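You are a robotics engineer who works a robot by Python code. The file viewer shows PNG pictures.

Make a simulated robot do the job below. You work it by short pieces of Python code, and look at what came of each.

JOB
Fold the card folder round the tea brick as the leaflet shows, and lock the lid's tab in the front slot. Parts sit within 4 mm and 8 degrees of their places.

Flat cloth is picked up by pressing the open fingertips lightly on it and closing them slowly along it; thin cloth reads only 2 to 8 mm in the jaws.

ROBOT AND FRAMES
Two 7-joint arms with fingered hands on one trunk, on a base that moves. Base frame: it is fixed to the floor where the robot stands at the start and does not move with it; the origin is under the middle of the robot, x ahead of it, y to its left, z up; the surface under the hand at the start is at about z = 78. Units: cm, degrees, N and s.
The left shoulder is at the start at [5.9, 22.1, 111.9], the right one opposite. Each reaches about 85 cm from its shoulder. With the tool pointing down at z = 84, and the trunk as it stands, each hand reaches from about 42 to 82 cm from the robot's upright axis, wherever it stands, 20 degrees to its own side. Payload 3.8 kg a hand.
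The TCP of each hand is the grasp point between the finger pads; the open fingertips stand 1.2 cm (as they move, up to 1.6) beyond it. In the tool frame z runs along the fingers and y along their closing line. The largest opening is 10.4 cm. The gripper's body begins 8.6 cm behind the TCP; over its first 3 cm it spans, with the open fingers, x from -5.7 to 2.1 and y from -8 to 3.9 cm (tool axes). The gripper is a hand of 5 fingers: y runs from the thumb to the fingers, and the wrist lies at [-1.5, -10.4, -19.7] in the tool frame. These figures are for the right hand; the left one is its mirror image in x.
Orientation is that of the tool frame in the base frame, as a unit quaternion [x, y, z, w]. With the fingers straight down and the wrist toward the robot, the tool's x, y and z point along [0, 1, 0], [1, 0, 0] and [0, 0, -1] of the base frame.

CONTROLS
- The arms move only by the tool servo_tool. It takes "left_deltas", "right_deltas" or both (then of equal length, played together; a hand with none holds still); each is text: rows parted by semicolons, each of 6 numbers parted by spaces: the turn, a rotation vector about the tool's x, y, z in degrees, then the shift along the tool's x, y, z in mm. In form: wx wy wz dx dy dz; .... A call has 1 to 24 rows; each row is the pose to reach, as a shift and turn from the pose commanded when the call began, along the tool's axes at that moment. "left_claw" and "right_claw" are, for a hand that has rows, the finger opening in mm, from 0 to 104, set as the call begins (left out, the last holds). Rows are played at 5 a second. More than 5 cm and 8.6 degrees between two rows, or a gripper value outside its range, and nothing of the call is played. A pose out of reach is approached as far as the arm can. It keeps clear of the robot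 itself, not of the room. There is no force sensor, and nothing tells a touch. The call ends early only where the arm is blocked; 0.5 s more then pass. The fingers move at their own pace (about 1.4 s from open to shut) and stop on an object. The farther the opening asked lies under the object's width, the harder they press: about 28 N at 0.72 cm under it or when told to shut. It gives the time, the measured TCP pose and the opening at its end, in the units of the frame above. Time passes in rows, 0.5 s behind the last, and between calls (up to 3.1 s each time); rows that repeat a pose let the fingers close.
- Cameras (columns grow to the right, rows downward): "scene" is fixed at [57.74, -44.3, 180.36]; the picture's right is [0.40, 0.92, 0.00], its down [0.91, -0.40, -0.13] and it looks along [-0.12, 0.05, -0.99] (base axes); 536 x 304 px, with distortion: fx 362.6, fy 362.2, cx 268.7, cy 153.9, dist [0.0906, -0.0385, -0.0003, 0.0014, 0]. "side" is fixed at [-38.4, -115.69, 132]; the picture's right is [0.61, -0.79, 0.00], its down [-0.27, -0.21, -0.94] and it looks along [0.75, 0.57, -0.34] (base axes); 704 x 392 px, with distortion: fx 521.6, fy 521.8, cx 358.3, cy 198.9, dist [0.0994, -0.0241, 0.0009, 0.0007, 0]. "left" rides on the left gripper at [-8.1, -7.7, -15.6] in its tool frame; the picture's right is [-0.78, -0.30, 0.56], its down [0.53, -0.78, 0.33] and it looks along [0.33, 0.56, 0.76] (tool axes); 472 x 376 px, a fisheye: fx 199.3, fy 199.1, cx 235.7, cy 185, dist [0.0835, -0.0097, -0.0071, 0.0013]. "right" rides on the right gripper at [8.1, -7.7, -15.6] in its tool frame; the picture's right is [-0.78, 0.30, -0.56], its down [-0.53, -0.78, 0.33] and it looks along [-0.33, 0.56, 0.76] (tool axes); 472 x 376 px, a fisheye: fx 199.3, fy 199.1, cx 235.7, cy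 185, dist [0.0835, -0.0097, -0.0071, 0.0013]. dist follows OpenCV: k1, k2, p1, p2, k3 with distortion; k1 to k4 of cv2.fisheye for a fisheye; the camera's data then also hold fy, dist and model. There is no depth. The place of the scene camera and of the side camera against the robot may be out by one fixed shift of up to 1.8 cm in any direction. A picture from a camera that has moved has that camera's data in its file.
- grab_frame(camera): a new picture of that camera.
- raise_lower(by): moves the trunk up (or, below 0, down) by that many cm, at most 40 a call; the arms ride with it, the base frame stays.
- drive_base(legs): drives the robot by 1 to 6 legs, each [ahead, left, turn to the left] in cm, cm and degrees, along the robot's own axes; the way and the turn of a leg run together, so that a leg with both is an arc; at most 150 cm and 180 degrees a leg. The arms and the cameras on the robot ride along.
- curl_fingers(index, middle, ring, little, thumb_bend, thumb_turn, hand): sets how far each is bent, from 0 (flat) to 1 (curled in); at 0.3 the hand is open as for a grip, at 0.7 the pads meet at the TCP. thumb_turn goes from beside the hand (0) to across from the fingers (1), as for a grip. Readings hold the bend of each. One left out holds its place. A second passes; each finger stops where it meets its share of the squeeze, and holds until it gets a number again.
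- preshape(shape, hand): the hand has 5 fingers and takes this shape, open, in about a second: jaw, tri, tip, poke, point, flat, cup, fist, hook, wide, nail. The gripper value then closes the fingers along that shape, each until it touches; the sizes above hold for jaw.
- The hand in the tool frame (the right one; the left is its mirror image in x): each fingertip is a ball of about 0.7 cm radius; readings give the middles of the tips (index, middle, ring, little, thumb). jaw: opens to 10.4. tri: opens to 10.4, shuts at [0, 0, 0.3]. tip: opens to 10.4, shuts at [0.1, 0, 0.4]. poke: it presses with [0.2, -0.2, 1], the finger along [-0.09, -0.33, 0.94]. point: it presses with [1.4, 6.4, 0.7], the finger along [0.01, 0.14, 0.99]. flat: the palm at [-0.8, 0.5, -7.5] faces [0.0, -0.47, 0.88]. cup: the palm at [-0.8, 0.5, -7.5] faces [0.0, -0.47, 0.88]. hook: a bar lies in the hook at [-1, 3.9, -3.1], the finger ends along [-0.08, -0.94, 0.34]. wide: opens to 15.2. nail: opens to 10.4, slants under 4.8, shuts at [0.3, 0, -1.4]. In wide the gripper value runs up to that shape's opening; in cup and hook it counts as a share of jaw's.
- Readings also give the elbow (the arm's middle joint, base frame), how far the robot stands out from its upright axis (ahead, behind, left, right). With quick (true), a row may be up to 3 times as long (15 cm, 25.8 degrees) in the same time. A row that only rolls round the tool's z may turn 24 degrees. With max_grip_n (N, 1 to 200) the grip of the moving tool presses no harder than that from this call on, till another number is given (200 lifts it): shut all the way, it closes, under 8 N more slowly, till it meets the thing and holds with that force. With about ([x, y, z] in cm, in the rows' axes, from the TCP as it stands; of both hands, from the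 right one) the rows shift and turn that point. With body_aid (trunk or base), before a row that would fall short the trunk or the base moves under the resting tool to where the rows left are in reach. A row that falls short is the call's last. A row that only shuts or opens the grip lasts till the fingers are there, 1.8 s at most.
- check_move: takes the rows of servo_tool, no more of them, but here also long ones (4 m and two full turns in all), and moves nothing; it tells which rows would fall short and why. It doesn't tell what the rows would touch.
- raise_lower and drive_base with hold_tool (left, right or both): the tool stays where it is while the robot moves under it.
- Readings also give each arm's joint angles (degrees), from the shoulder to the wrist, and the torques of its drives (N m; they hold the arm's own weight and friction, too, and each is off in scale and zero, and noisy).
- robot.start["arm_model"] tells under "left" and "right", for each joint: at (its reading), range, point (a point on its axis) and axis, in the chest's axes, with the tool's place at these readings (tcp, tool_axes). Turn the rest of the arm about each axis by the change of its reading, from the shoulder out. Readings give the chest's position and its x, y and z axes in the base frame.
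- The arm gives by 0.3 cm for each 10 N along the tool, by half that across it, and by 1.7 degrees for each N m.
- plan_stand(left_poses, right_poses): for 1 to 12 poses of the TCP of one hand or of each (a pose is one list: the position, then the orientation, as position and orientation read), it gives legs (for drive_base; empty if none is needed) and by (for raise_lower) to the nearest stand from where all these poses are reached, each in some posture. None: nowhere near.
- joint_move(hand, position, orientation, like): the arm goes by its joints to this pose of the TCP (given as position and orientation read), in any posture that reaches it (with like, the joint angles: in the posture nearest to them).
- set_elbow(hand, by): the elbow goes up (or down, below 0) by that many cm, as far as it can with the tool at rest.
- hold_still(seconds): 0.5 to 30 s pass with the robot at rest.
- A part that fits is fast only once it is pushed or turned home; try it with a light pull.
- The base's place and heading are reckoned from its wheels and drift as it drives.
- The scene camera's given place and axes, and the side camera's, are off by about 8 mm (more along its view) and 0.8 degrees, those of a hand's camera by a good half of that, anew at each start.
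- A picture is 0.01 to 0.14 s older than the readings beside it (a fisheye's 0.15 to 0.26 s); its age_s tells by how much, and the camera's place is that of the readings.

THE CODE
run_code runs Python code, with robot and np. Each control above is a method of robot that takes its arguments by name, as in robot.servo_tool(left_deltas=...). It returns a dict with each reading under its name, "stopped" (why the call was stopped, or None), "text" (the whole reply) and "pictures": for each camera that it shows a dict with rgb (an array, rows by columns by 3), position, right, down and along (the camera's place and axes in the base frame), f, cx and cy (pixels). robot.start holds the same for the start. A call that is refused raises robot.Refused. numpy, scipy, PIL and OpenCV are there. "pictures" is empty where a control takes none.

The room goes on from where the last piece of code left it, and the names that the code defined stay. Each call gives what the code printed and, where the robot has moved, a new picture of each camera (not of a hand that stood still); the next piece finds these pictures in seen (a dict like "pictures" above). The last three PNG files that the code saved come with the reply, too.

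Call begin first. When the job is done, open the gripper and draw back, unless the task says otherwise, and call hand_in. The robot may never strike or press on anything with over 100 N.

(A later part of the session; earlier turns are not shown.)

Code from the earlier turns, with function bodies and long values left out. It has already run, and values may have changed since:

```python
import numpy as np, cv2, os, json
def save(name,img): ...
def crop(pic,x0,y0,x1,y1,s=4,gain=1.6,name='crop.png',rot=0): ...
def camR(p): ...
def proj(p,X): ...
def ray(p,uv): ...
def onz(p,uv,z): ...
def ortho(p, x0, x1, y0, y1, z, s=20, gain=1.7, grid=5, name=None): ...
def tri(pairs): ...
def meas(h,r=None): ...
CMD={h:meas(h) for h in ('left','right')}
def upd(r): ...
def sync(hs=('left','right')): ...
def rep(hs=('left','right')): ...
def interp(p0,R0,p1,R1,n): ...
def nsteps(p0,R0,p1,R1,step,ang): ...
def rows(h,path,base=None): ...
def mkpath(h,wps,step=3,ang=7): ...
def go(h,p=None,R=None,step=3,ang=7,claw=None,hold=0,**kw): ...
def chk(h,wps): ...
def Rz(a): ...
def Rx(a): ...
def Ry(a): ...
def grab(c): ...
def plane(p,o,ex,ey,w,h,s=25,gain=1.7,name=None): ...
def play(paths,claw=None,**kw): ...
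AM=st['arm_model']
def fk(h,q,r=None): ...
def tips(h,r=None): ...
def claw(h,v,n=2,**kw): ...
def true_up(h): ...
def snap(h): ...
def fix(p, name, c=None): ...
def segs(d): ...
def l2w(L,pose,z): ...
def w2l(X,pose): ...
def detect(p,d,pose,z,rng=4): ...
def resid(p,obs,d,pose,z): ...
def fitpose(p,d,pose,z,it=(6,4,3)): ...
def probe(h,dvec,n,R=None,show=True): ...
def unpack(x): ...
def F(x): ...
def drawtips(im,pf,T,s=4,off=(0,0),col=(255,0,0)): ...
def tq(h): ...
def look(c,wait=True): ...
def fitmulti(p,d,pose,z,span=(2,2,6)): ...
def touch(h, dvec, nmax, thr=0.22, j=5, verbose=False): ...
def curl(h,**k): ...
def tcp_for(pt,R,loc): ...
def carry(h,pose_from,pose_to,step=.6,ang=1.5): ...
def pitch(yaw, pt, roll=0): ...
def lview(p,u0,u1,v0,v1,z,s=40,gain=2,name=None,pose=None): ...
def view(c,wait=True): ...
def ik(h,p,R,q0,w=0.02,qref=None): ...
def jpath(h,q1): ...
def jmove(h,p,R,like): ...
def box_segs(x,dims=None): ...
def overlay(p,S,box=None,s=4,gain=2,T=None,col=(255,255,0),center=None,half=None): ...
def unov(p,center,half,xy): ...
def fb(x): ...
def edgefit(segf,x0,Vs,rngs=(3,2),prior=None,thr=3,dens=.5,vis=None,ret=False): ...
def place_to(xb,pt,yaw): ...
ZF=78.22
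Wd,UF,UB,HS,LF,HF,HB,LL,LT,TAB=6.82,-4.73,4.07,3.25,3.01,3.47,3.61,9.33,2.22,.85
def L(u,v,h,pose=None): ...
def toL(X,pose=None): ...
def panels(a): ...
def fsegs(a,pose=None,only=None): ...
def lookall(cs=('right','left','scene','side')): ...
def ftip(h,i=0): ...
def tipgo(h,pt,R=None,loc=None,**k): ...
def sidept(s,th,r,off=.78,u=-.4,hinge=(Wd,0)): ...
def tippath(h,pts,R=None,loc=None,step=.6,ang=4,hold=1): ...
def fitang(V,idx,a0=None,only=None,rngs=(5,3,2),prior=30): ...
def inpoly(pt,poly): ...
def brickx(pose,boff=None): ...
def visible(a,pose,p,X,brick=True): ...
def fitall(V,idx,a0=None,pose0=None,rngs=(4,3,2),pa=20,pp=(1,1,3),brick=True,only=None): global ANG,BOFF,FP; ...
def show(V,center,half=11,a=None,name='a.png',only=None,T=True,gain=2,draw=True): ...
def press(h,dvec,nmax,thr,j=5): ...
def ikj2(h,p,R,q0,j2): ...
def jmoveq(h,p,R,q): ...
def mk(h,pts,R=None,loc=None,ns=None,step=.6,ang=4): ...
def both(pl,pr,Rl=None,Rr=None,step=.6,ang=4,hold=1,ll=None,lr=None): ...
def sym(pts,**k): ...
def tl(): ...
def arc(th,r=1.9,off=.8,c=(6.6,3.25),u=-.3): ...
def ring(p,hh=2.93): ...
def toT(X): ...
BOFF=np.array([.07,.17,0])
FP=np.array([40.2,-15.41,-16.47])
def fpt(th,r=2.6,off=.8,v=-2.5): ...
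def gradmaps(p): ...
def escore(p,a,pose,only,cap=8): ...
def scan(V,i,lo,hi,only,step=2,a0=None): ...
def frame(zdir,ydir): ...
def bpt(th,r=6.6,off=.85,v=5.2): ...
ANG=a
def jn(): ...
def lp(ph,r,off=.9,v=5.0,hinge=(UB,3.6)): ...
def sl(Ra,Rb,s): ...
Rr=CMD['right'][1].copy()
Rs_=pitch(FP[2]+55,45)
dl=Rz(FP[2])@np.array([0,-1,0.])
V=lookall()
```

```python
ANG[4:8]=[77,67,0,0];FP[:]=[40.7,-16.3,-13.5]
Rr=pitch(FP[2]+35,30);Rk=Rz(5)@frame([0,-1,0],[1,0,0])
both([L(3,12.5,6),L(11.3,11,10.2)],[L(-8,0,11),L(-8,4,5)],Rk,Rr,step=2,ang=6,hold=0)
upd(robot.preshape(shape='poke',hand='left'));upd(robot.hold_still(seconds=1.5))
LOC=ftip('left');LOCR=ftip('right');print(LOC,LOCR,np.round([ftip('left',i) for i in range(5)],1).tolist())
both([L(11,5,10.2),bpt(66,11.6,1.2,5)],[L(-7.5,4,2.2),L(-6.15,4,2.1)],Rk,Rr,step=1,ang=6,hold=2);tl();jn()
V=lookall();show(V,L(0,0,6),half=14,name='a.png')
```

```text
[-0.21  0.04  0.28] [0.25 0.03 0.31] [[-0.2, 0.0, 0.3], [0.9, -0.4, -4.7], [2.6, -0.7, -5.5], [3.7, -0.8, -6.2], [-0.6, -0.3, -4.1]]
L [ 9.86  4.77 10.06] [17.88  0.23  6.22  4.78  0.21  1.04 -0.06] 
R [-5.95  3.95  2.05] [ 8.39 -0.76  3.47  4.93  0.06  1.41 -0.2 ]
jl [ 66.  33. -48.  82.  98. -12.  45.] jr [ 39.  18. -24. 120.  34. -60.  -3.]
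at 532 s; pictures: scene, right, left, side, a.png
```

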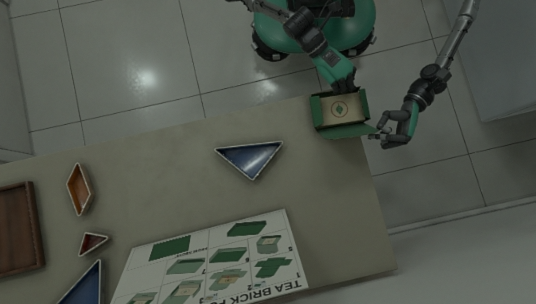

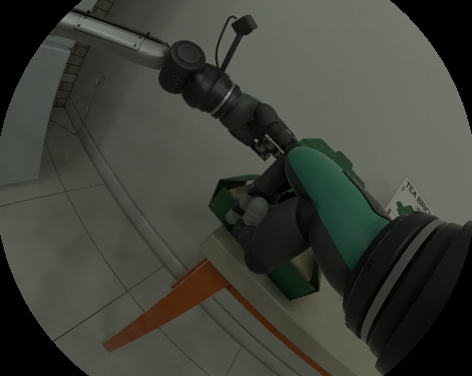

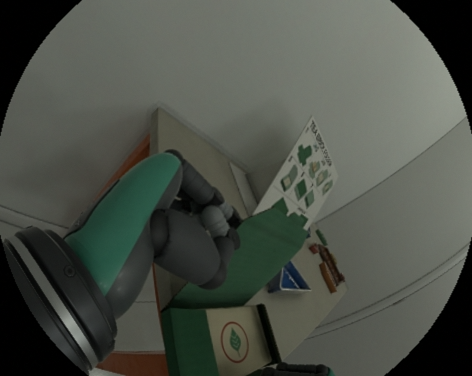

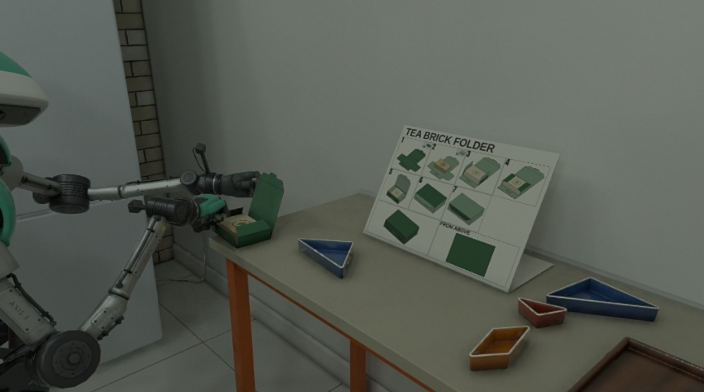

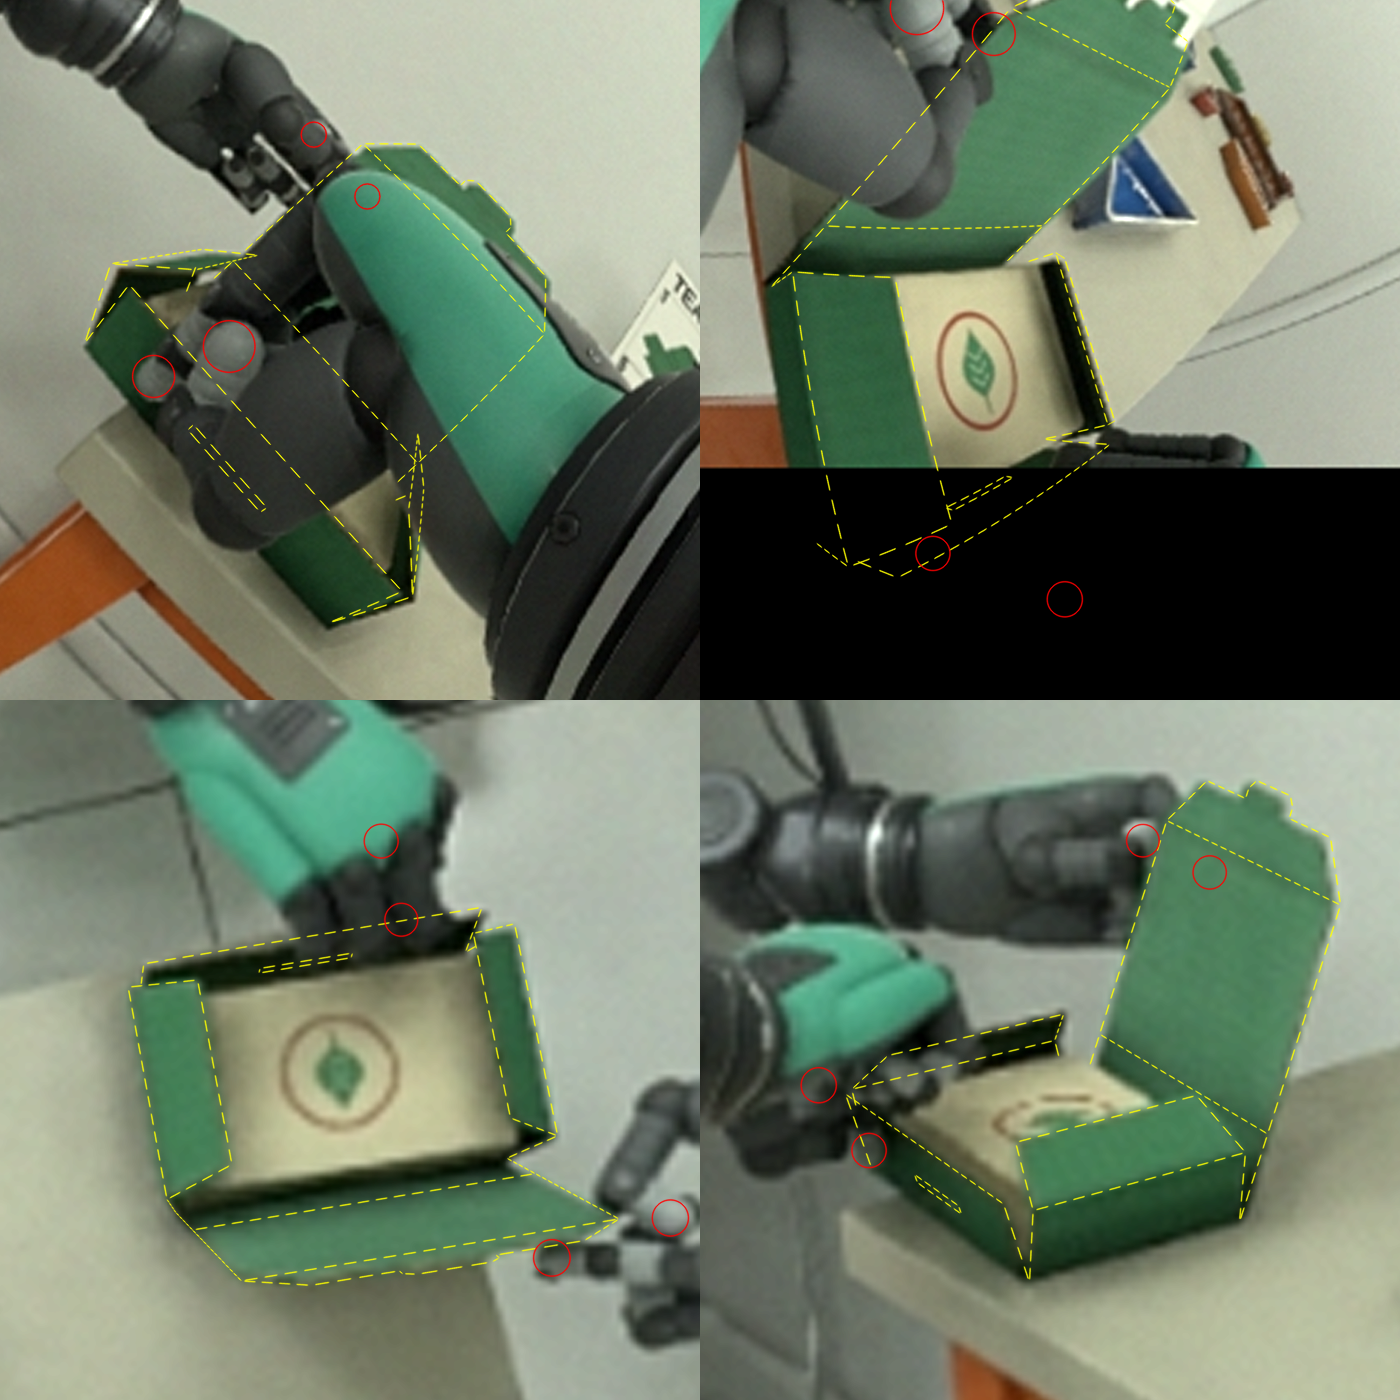

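```python
Rend=frame([0.2,-.8,-.55],[.35,-.5,.8])
def Rl(ph): return sl(Rk,Rend,min(1,max(0,ph/90)))
pts=[bpt(70,11.6,.95,5.2),bpt(80,11.55,.95,5.2),lp(0,7.9,v=5.2),lp(10,7.8,v=5.2),lp(20,7.65,v=5.2),lp(30,7.5,v=5.1)]
tippath('left',pts,[Rk,Rk,Rk,Rl(10),Rl(20),Rl(30)],LOC,step=.7,hold=2);tl()
V=lookall();ANG[4:7]=[82,88,32];fitall(V,[4,5,6],brick=False,rngs=(6,4,3,2));show(V,L(0,0,6),half=14,name='a.png')
```

```text
L [ 1.29  4.88 10.69] [16.34  0.59  7.49  2.36 -0.09  1.35 -0.01] 
R [-5.94  3.94  2.04] [ 8.84 -0.32  3.89  4.98  0.01  1.26 -0.2 ]
n [82, 46, 125, 121] med 0.44
angles {'aL': 67.2, 'bL': 71.6, 'aR': 76.7, 'bR': 68.5, 'aF': 78.2, 'aB': 82.7, 'aLid': 36.3, 'aT': 0.0} pose [ 40.65 -16.41 -14.05] brick [-0.08 -0.09 -0.58]
at 537 s; pictures: scene, left, side, a.png
```

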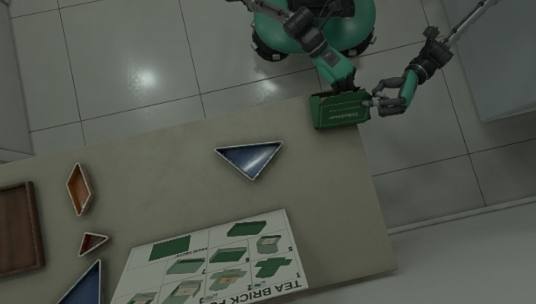

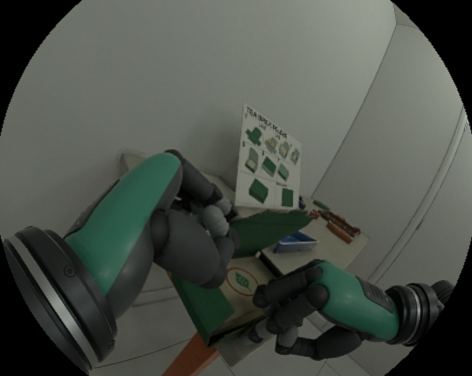

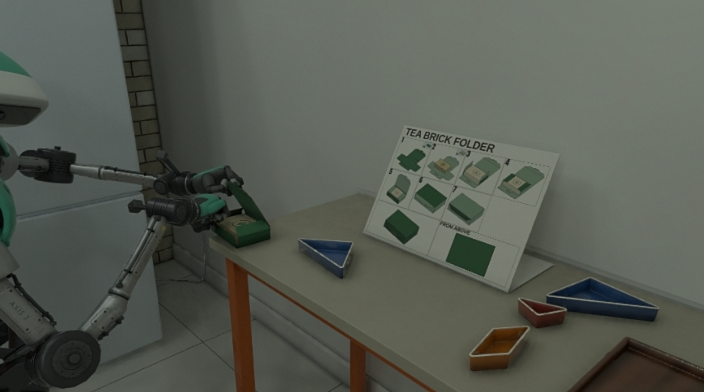

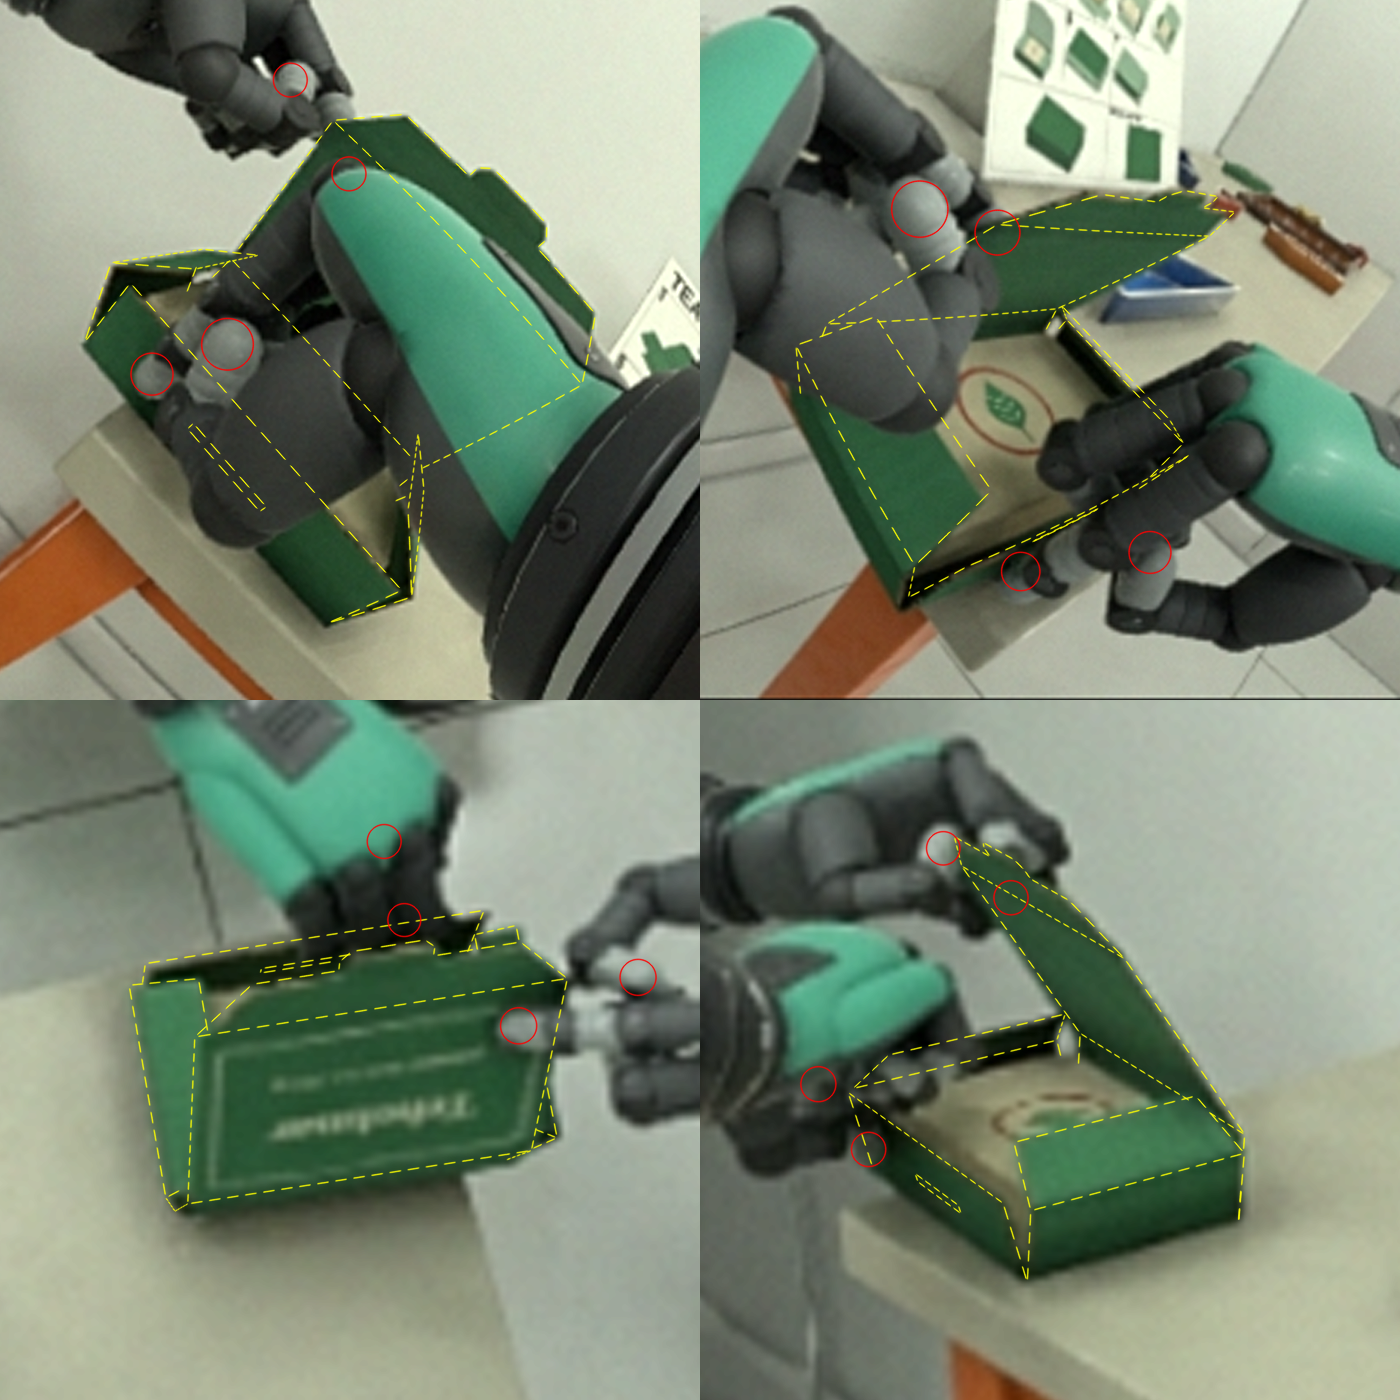

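```python
tippath('left',[lp(39,7.35,v=5.0),lp(48,7.2,v=4.9)],[Rl(39),Rl(48)],LOC,step=.6,hold=2);tl()
V=lookall();ANG[4:7]=[80,80,58];fitall(V,[0,1,2,3,4,5,6],brick=False,rngs=(6,4,3,2));show(V,L(0,0,6),half=14,name='a.png')
```

```text
L [-0.74  4.88  8.98] [16.43  1.45  6.56  2.65 -0.02  1.36  0.05] 
R [-5.97  4.01  2.04] [ 8.91 -0.26  3.74  4.96  0.    1.32 -0.2 ]
n [41, 38, 88, 94] med 0.35
angles {'aL': 64.2, 'bL': 100.1, 'aR': 73.5, 'bR': 58.9, 'aF': 74.9, 'aB': 77.7, 'aLid': 62.0, 'aT': 0.0} pose [ 40.8  -16.39 -14.29] brick [-0.08 -0.09 -0.58]
at 540 s; pictures: scene, left, side, a.png
```

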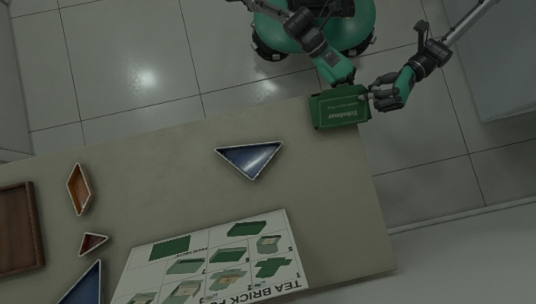

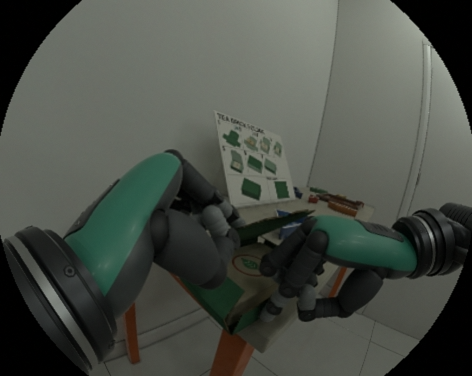

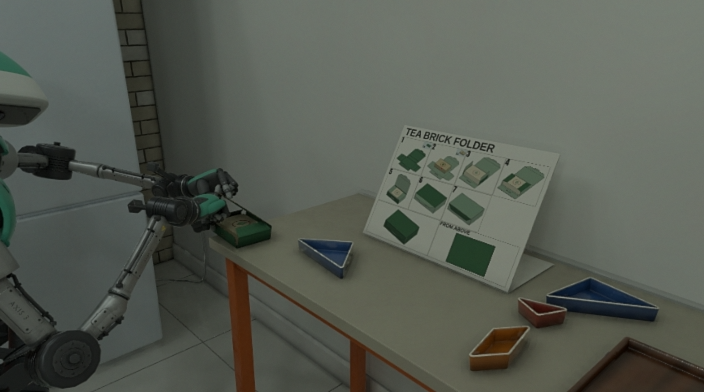

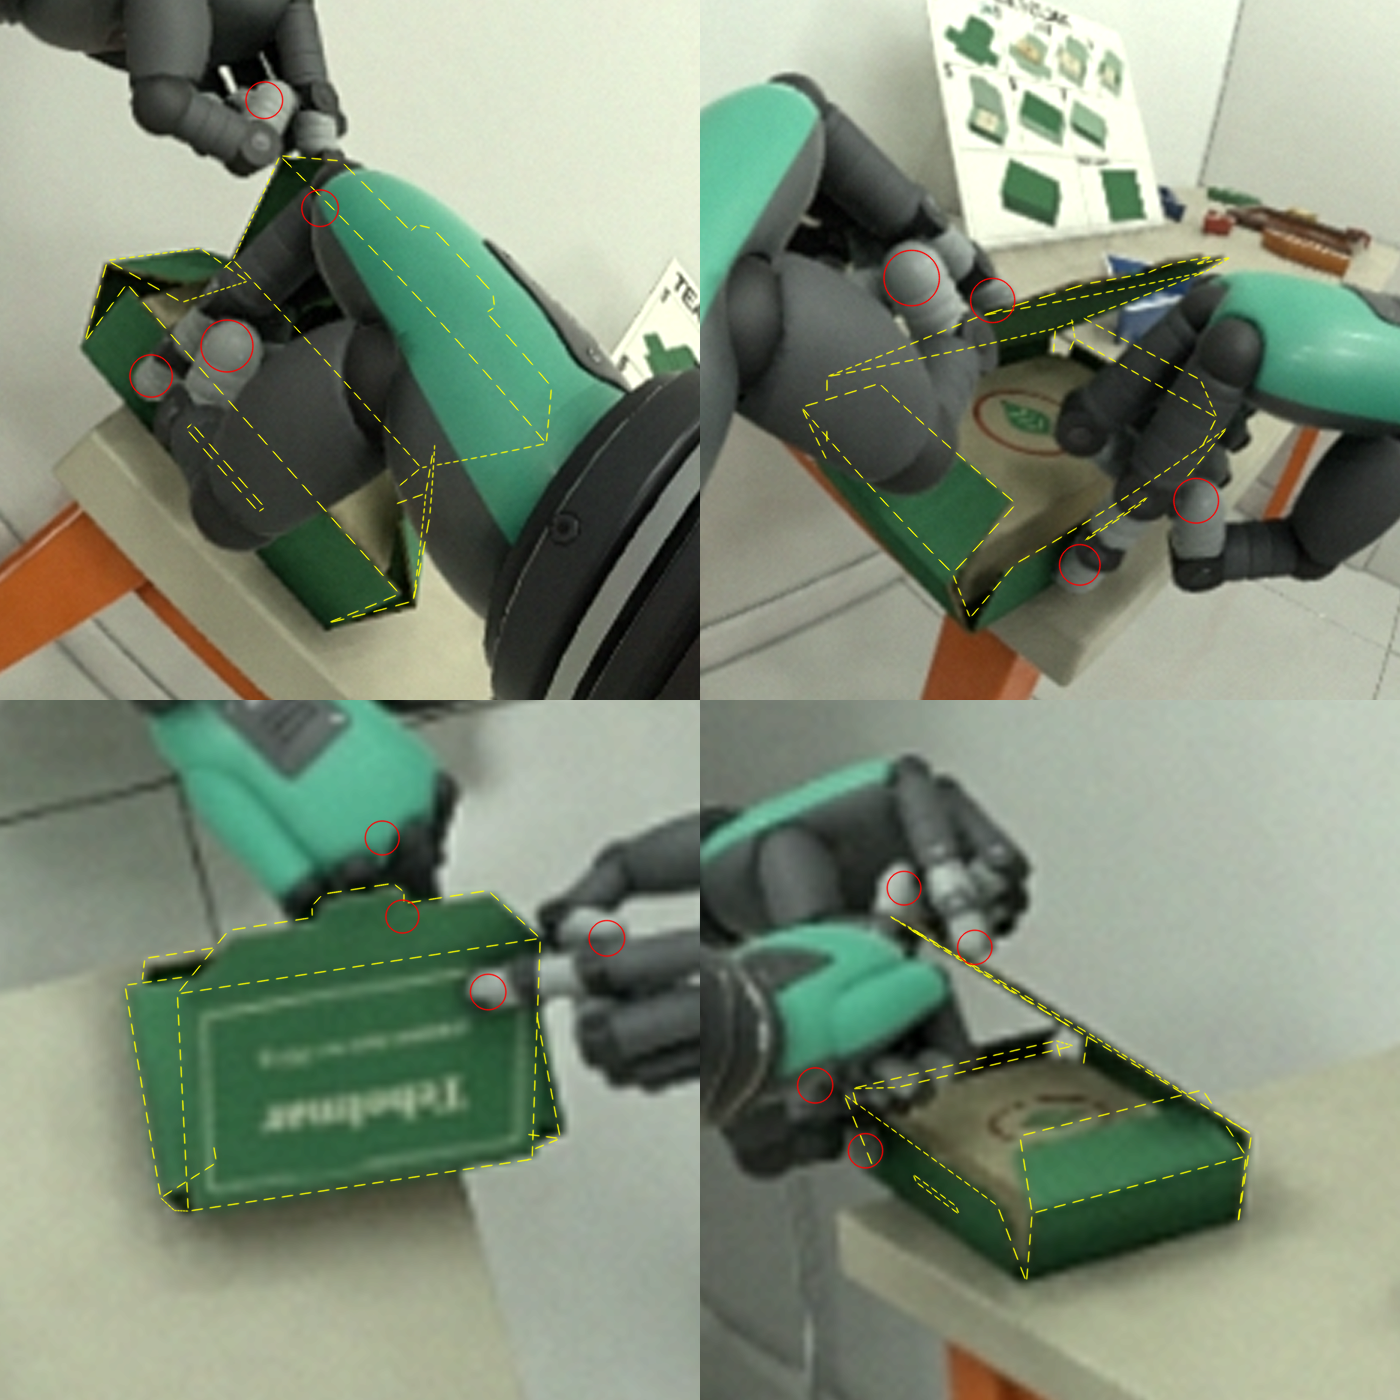

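```python
ANG[:]=[66,83,74,77,77,78,62,0];FP[:]=[40.7,-16.35,-14]
Rs2=pitch(FP[2]+55,50)
wr=[(L(-10,3.5,2.0),Rr),(L(-11,-5,2.5),pitch(FP[2]+45,40)),(L(-8,-11,2.6),Rs2),(L(-2,-9.8,2.2),Rs2)]
print(chk('right',[(tcp_for(p,R,LOCR),R) for p,R in wr]))
tippath('right',[p for p,R in wr],[R for p,R in wr],LOCR,step=1.5,ang=6,hold=0)
tippath('left',[lp(55,7.1,v=4.8),lp(61,7.0,v=4.7)],[Rl(55),Rl(61)],LOC,step=.5,hold=2);tl();jn()
V=lookall();ANG[:]=[66,92,74,86,77,78,74,0];fitall(V,[0,1,2,3,4,5,6],brick=False,rngs=(4,3,2));show(V,L(0,0,4),half=12,name='a.png')
```

```text
every row is in reach
right fingertips at the last pose, as now bent (base frame): [[36.7, -25.5, 80.3], [34.4, -29.0, 83.3], [34.8, -30.8, 83.5], [35.1, -32.1, 83.9], [33.7, -27.6, 82.9]]
L [-1.55  4.29  7.62] [16.14  0.13  6.37  2.54  0.03  1.25  0.05] 
R [-1.77 -9.86  2.07] [10.41  6.04  4.61  5.14  1.04  0.53 -0.19]
jl [ 85.  53. -83. 100.  49.  16.  60.] jr [ 41.  27.  -6.  90. 103. -59. -65.]
n [92, 55, 111, 116] med 0.34
angles {'aL': 57.0, 'bL': 98.8, 'aR': 67.7, 'bR': 90.1, 'aF': 74.6, 'aB': 70.0, 'aLid': 81.0, 'aT': 0.0} pose [ 40.59 -16.23 -13.44] brick [-0.08 -0.09 -0.58]
at 546 s; pictures: scene, right, left, side, a.png
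```

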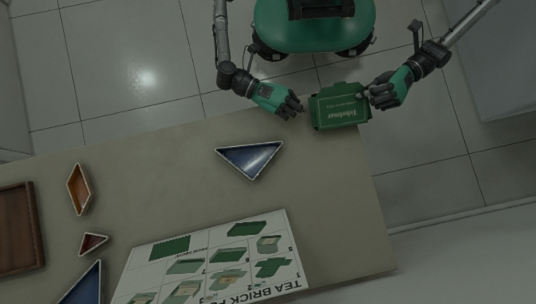

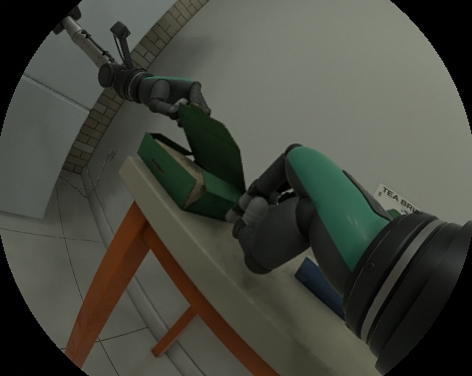

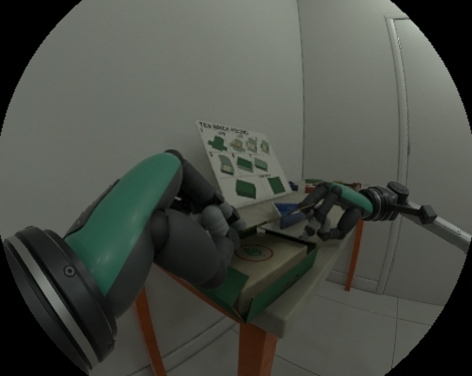

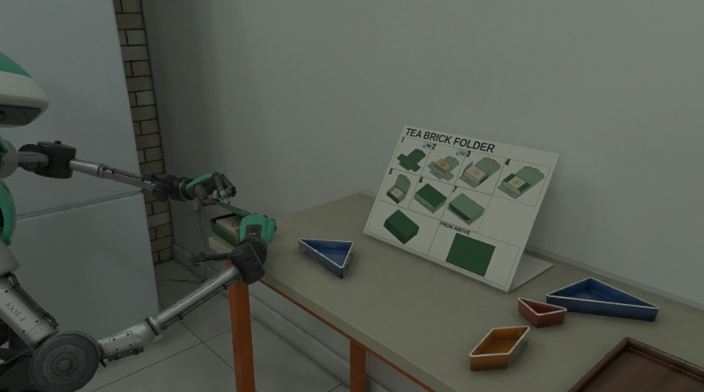

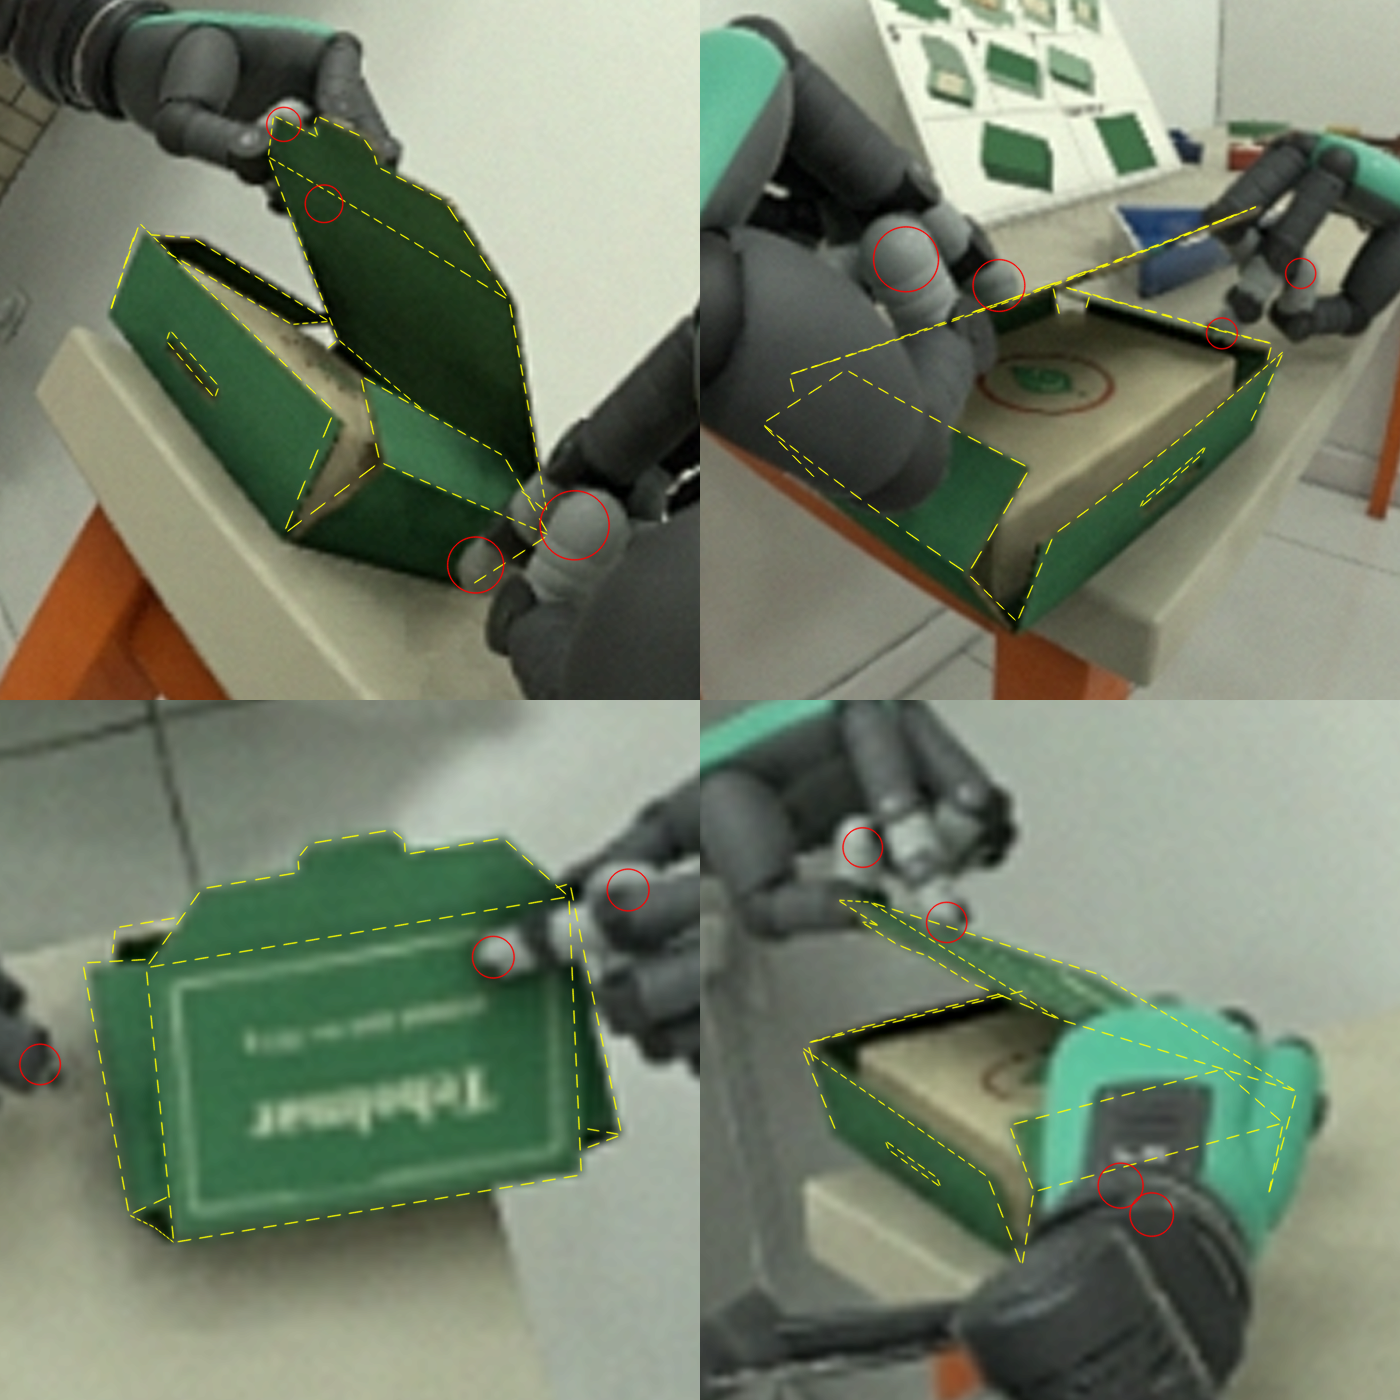

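```python
tippath('right',[sidept(-1,th,2.3,.85,-1.8) for th in (64,72,80,87,93)],Rs2,LOCR,step=.3,hold=2);tl()
V=lookall();ANG[2:4]=[90,72];fitall(V,[0,1,2,3,5,6],brick=False,rngs=(5,4,3,2));show(V,L(0,0,4),half=12,name='a.png')
```

```text
L [-1.36  4.12  7.75] [16.14  0.46  6.99  2.37  0.06  1.24  0.02] 
R [-1.35 -7.69  2.28] [10.16  4.94  4.36  5.45  1.13  0.53 -0.18]
n [71, 71, 102, 119] med 0.4
angles {'aL': 58.2, 'bL': 99.1, 'aR': 83.6, 'bR': 80.0, 'aF': 74.6, 'aB': 69.6, 'aLid': 80.9, 'aT': 0.0} pose [ 40.57 -16.21 -13.64] brick [-0.08 -0.09 -0.58]
at 549 s; pictures: scene, right, side, a.png
```

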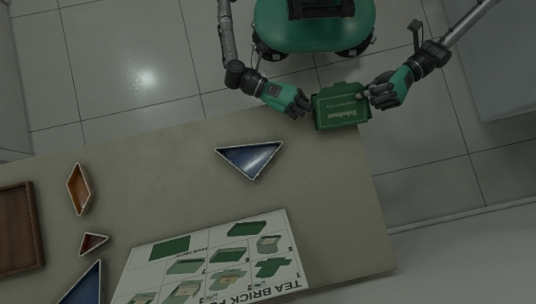

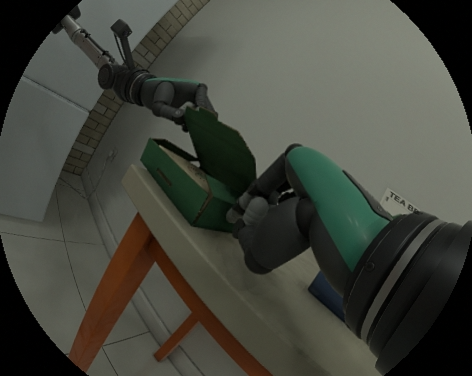

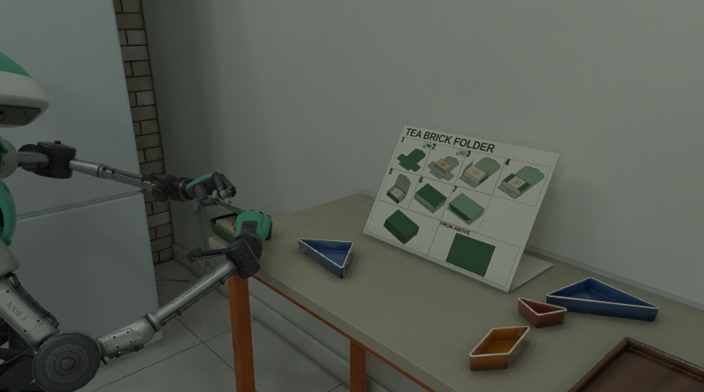

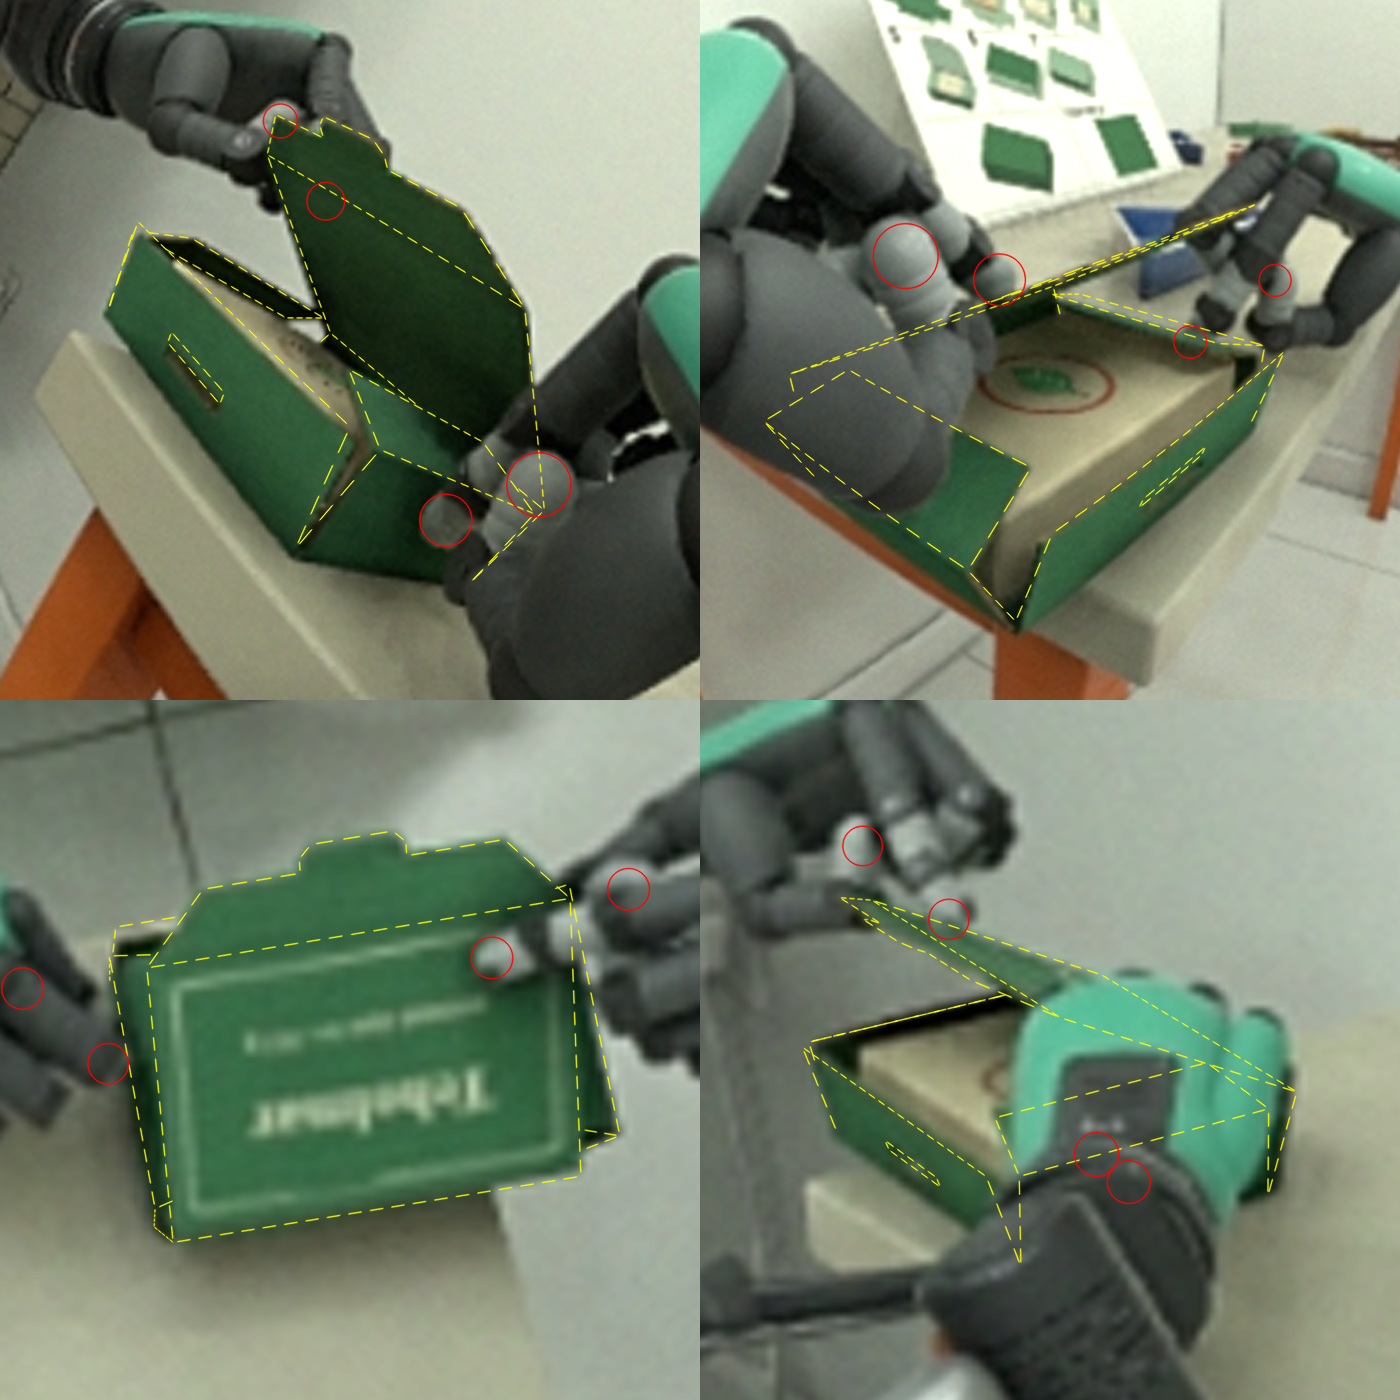

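```python
tippath('right',[L(-1.8,-7.3,2.35),L(-1.8,-7.1,2.35)],Rs2,LOCR,step=.15,hold=2);tl()
V=lookall();ANG[2:4]=[92,72];fitall(V,[0,1,2,3,5,6],brick=False,rngs=(4,3,2))
tippath('right',[L(-1.8,-9.5,2.3)],Rs2,LOCR,step=.5,hold=2);tl()
V=lookall();ANG[2:4]=[88,76];fitall(V,[0,1,2,3,5,6],brick=False,rngs=(4,3,2));show(V,L(0,0,4),half=12,name='a.png')
```

```text
L [-1.35  4.14  7.76] [16.1   0.04  6.78  2.57  0.04  1.3   0.03] 
R [-1.63 -7.2   2.25] [ 9.87  4.12  3.3   5.44  1.08  0.15 -0.12]
n [103, 71, 100, 121] med 0.36
angles {'aL': 57.2, 'bL': 98.4, 'aR': 102.2, 'bR': 63.9, 'aF': 74.6, 'aB': 70.7, 'aLid': 79.3, 'aT': 0.0} pose [ 40.56 -16.08 -13.43] brick [-0.08 -0.09 -0.58]
L [-1.29  4.01  7.75] [15.71  0.69  7.11  2.54  0.04  1.32  0.02] 
R [-1.39 -9.54  2.33] [10.27  5.86  4.37  5.49  1.03  0.57 -0.16]
n [84, 84, 107, 130] med 0.34
angles {'aL': 55.6, 'bL': 98.4, 'aR': 99.7, 'bR': 60.1, 'aF': 74.6, 'aB': 72.2, 'aLid': 77.0, 'aT': 0.0} pose [ 40.61 -16.11 -12.02] brick [-0.08 -0.09 -0.58]
at 554 s; pictures: scene, right, side, a.png
```

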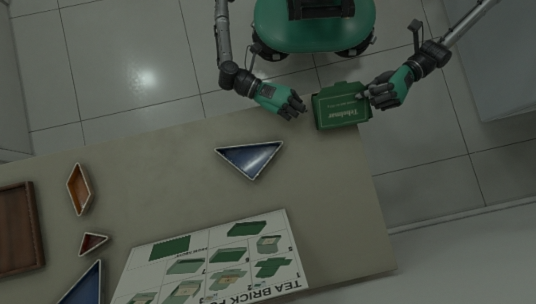

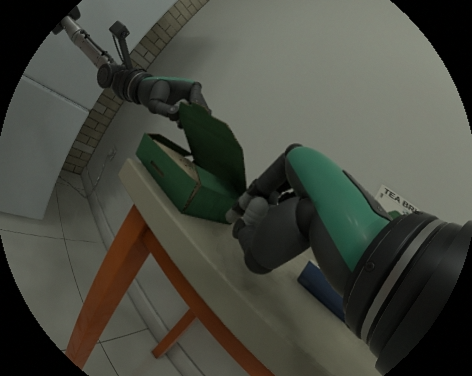

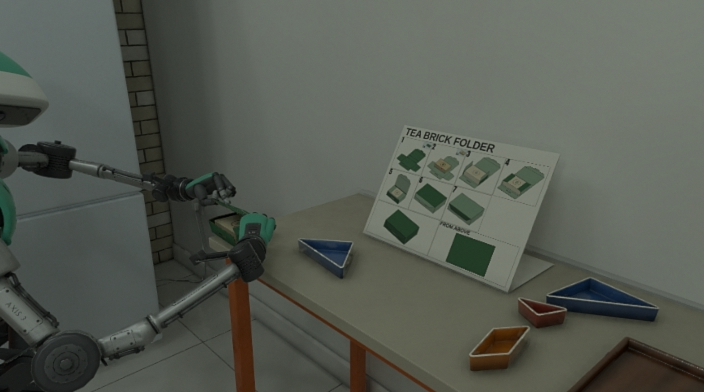

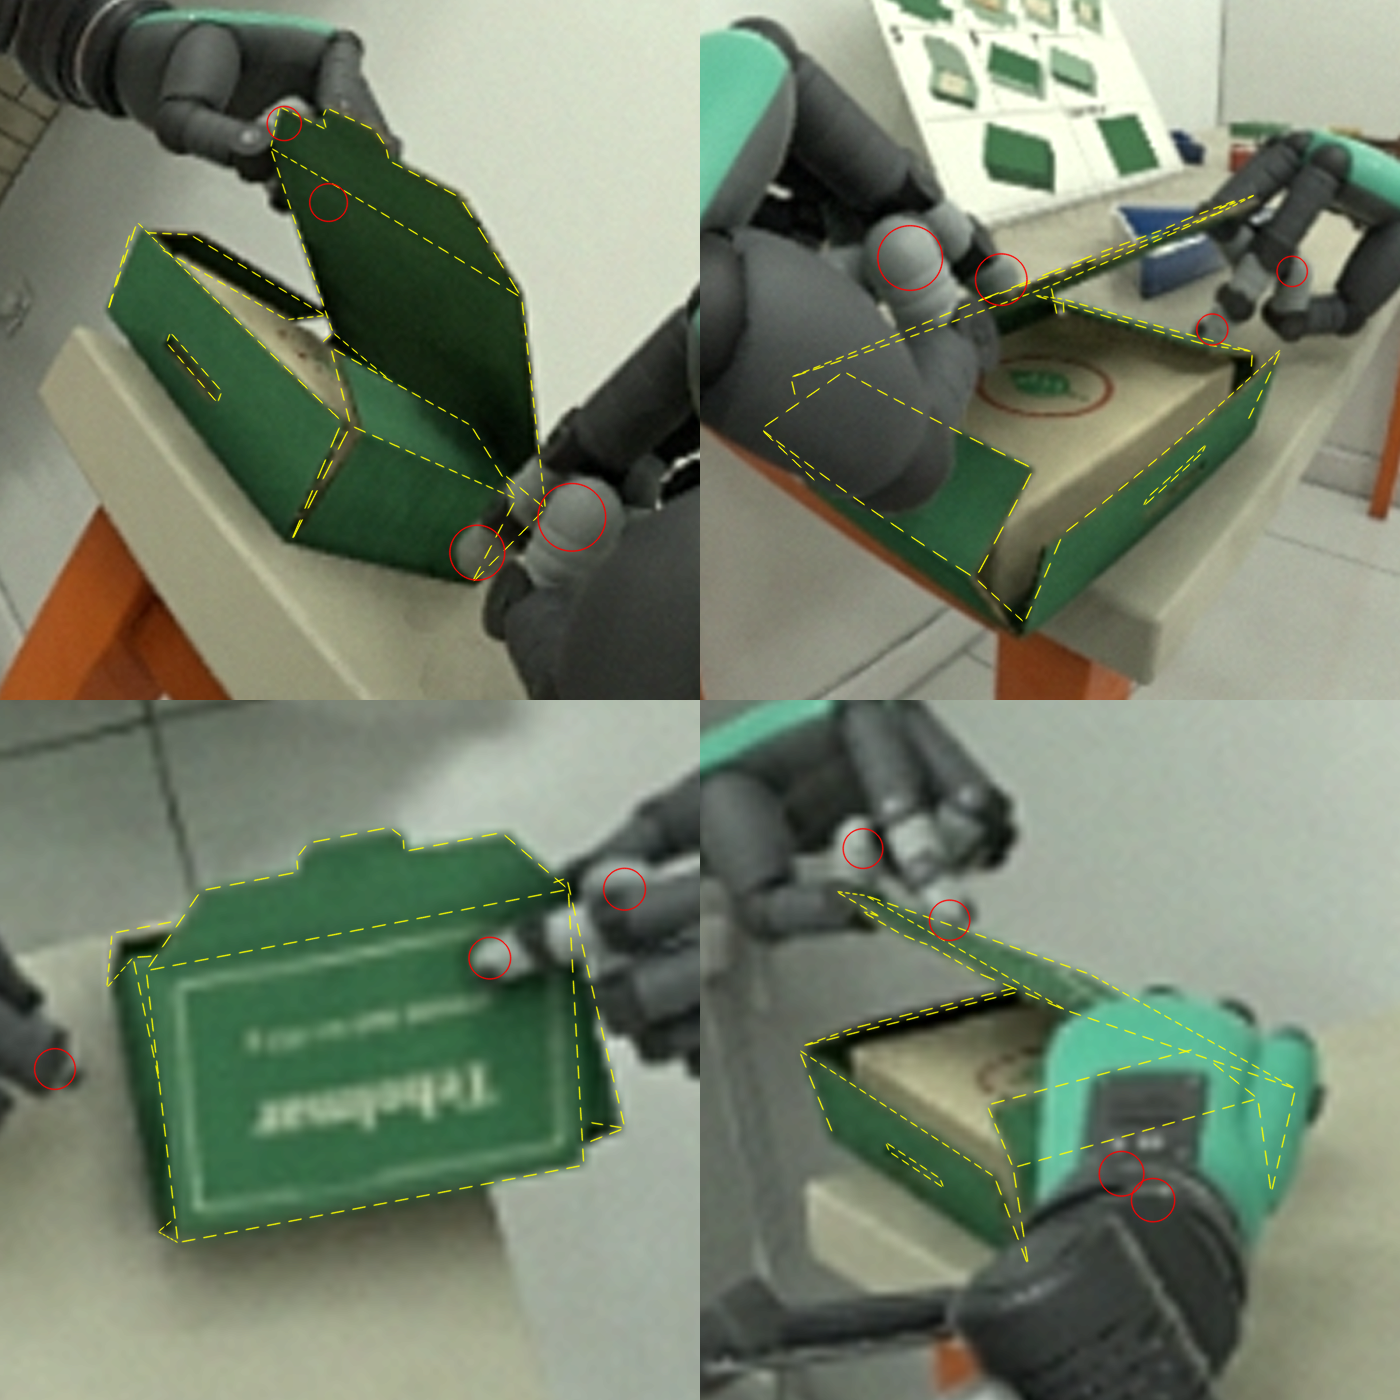

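```python
print(np.array(AM['right']['range']).round().tolist(),np.array(AM['left']['range']).round().tolist())
Rp=pitch(FP[2]+55,25)
tippath('right',[L(-2,-11,4),L(-5,-14,13)],[Rs2,Rp],LOCR,step=2,ang=7,hold=0)
upd(robot.preshape(shape='point',hand='right'));upd(robot.hold_still(seconds=2))
LOCR=ftip('right');print(np.round([ftip('right',i) for i in range(5)],1).tolist())
ANG[:]=[56,98,92,70,76,71,79,0];FP[:]=[40.6,-16.15,-13]
def lidpt(r,v,off=.9,a=None):
    a=ANG if a is None else a;aB,aD=np.radians(a[5]),np.radians(a[5]+a[6])
    return L(UB+HB*np.cos(aB)+r*np.cos(aD)+off*np.sin(aD),v,HB*np.sin(aB)+r*np.sin(aD)-off*np.cos(aD))
print(toL(lidpt(7.5,-2)),toL(lidpt(7.5,4.1)))
wr=[(lidpt(7.5,-4,4),Rp),(lidpt(7.5,-2.3,1.5),Rp)]
print(chk('right',[(tcp_for(p,R,LOCR),R) for p,R in wr]))
tippath('right',[p for p,R in wr],[R for p,R in wr],LOCR,step=1,ang=6,hold=2);tl();jn()
V=lookall();show(V,L(0,0,5),half=13,name='a.png')
```

```text
[[-66.0, 170.0], [-23.0, 147.0], [-147.0, 147.0], [2.0, 144.0], [-164.0, 164.0], [-115.0, 115.0], [-172.0, 172.0]] [[-66.0, 170.0], [-23.0, 147.0], [-147.0, 147.0], [2.0, 144.0], [-164.0, 164.0], [-115.0, 115.0], [-172.0, 172.0]]
[[1.4, 6.3, -0.0], [-0.9, -0.7, -5.7], [-2.4, -0.9, -6.2], [-3.7, -1.0, -6.6], [1.7, 3.0, -2.7]]
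[[-0.8  -2.    7.94]] [[-0.8   4.1   7.94]]
every row is in reach
right fingertips at the last pose, as now bent (base frame): [[39.8, -18.4, 86.6], [35.0, -26.0, 88.8], [35.7, -27.4, 89.1], [36.4, -28.5, 89.6], [36.7, -20.9, 87.7]]
L [-1.44  4.27  7.59] [15.97  0.27  7.48  2.42  0.15  1.27  0.03] 
R [-0.17 -2.39  8.3 ] [11.67  3.57  5.8   3.93  0.67  0.85 -0.14]
jl [ 85.  53. -83. 101.  49.  16.  60.] jr [ 60.  35. -23.  94.  86. -68. -37.]
at 563 s; pictures: scene, right, side, a.png
```

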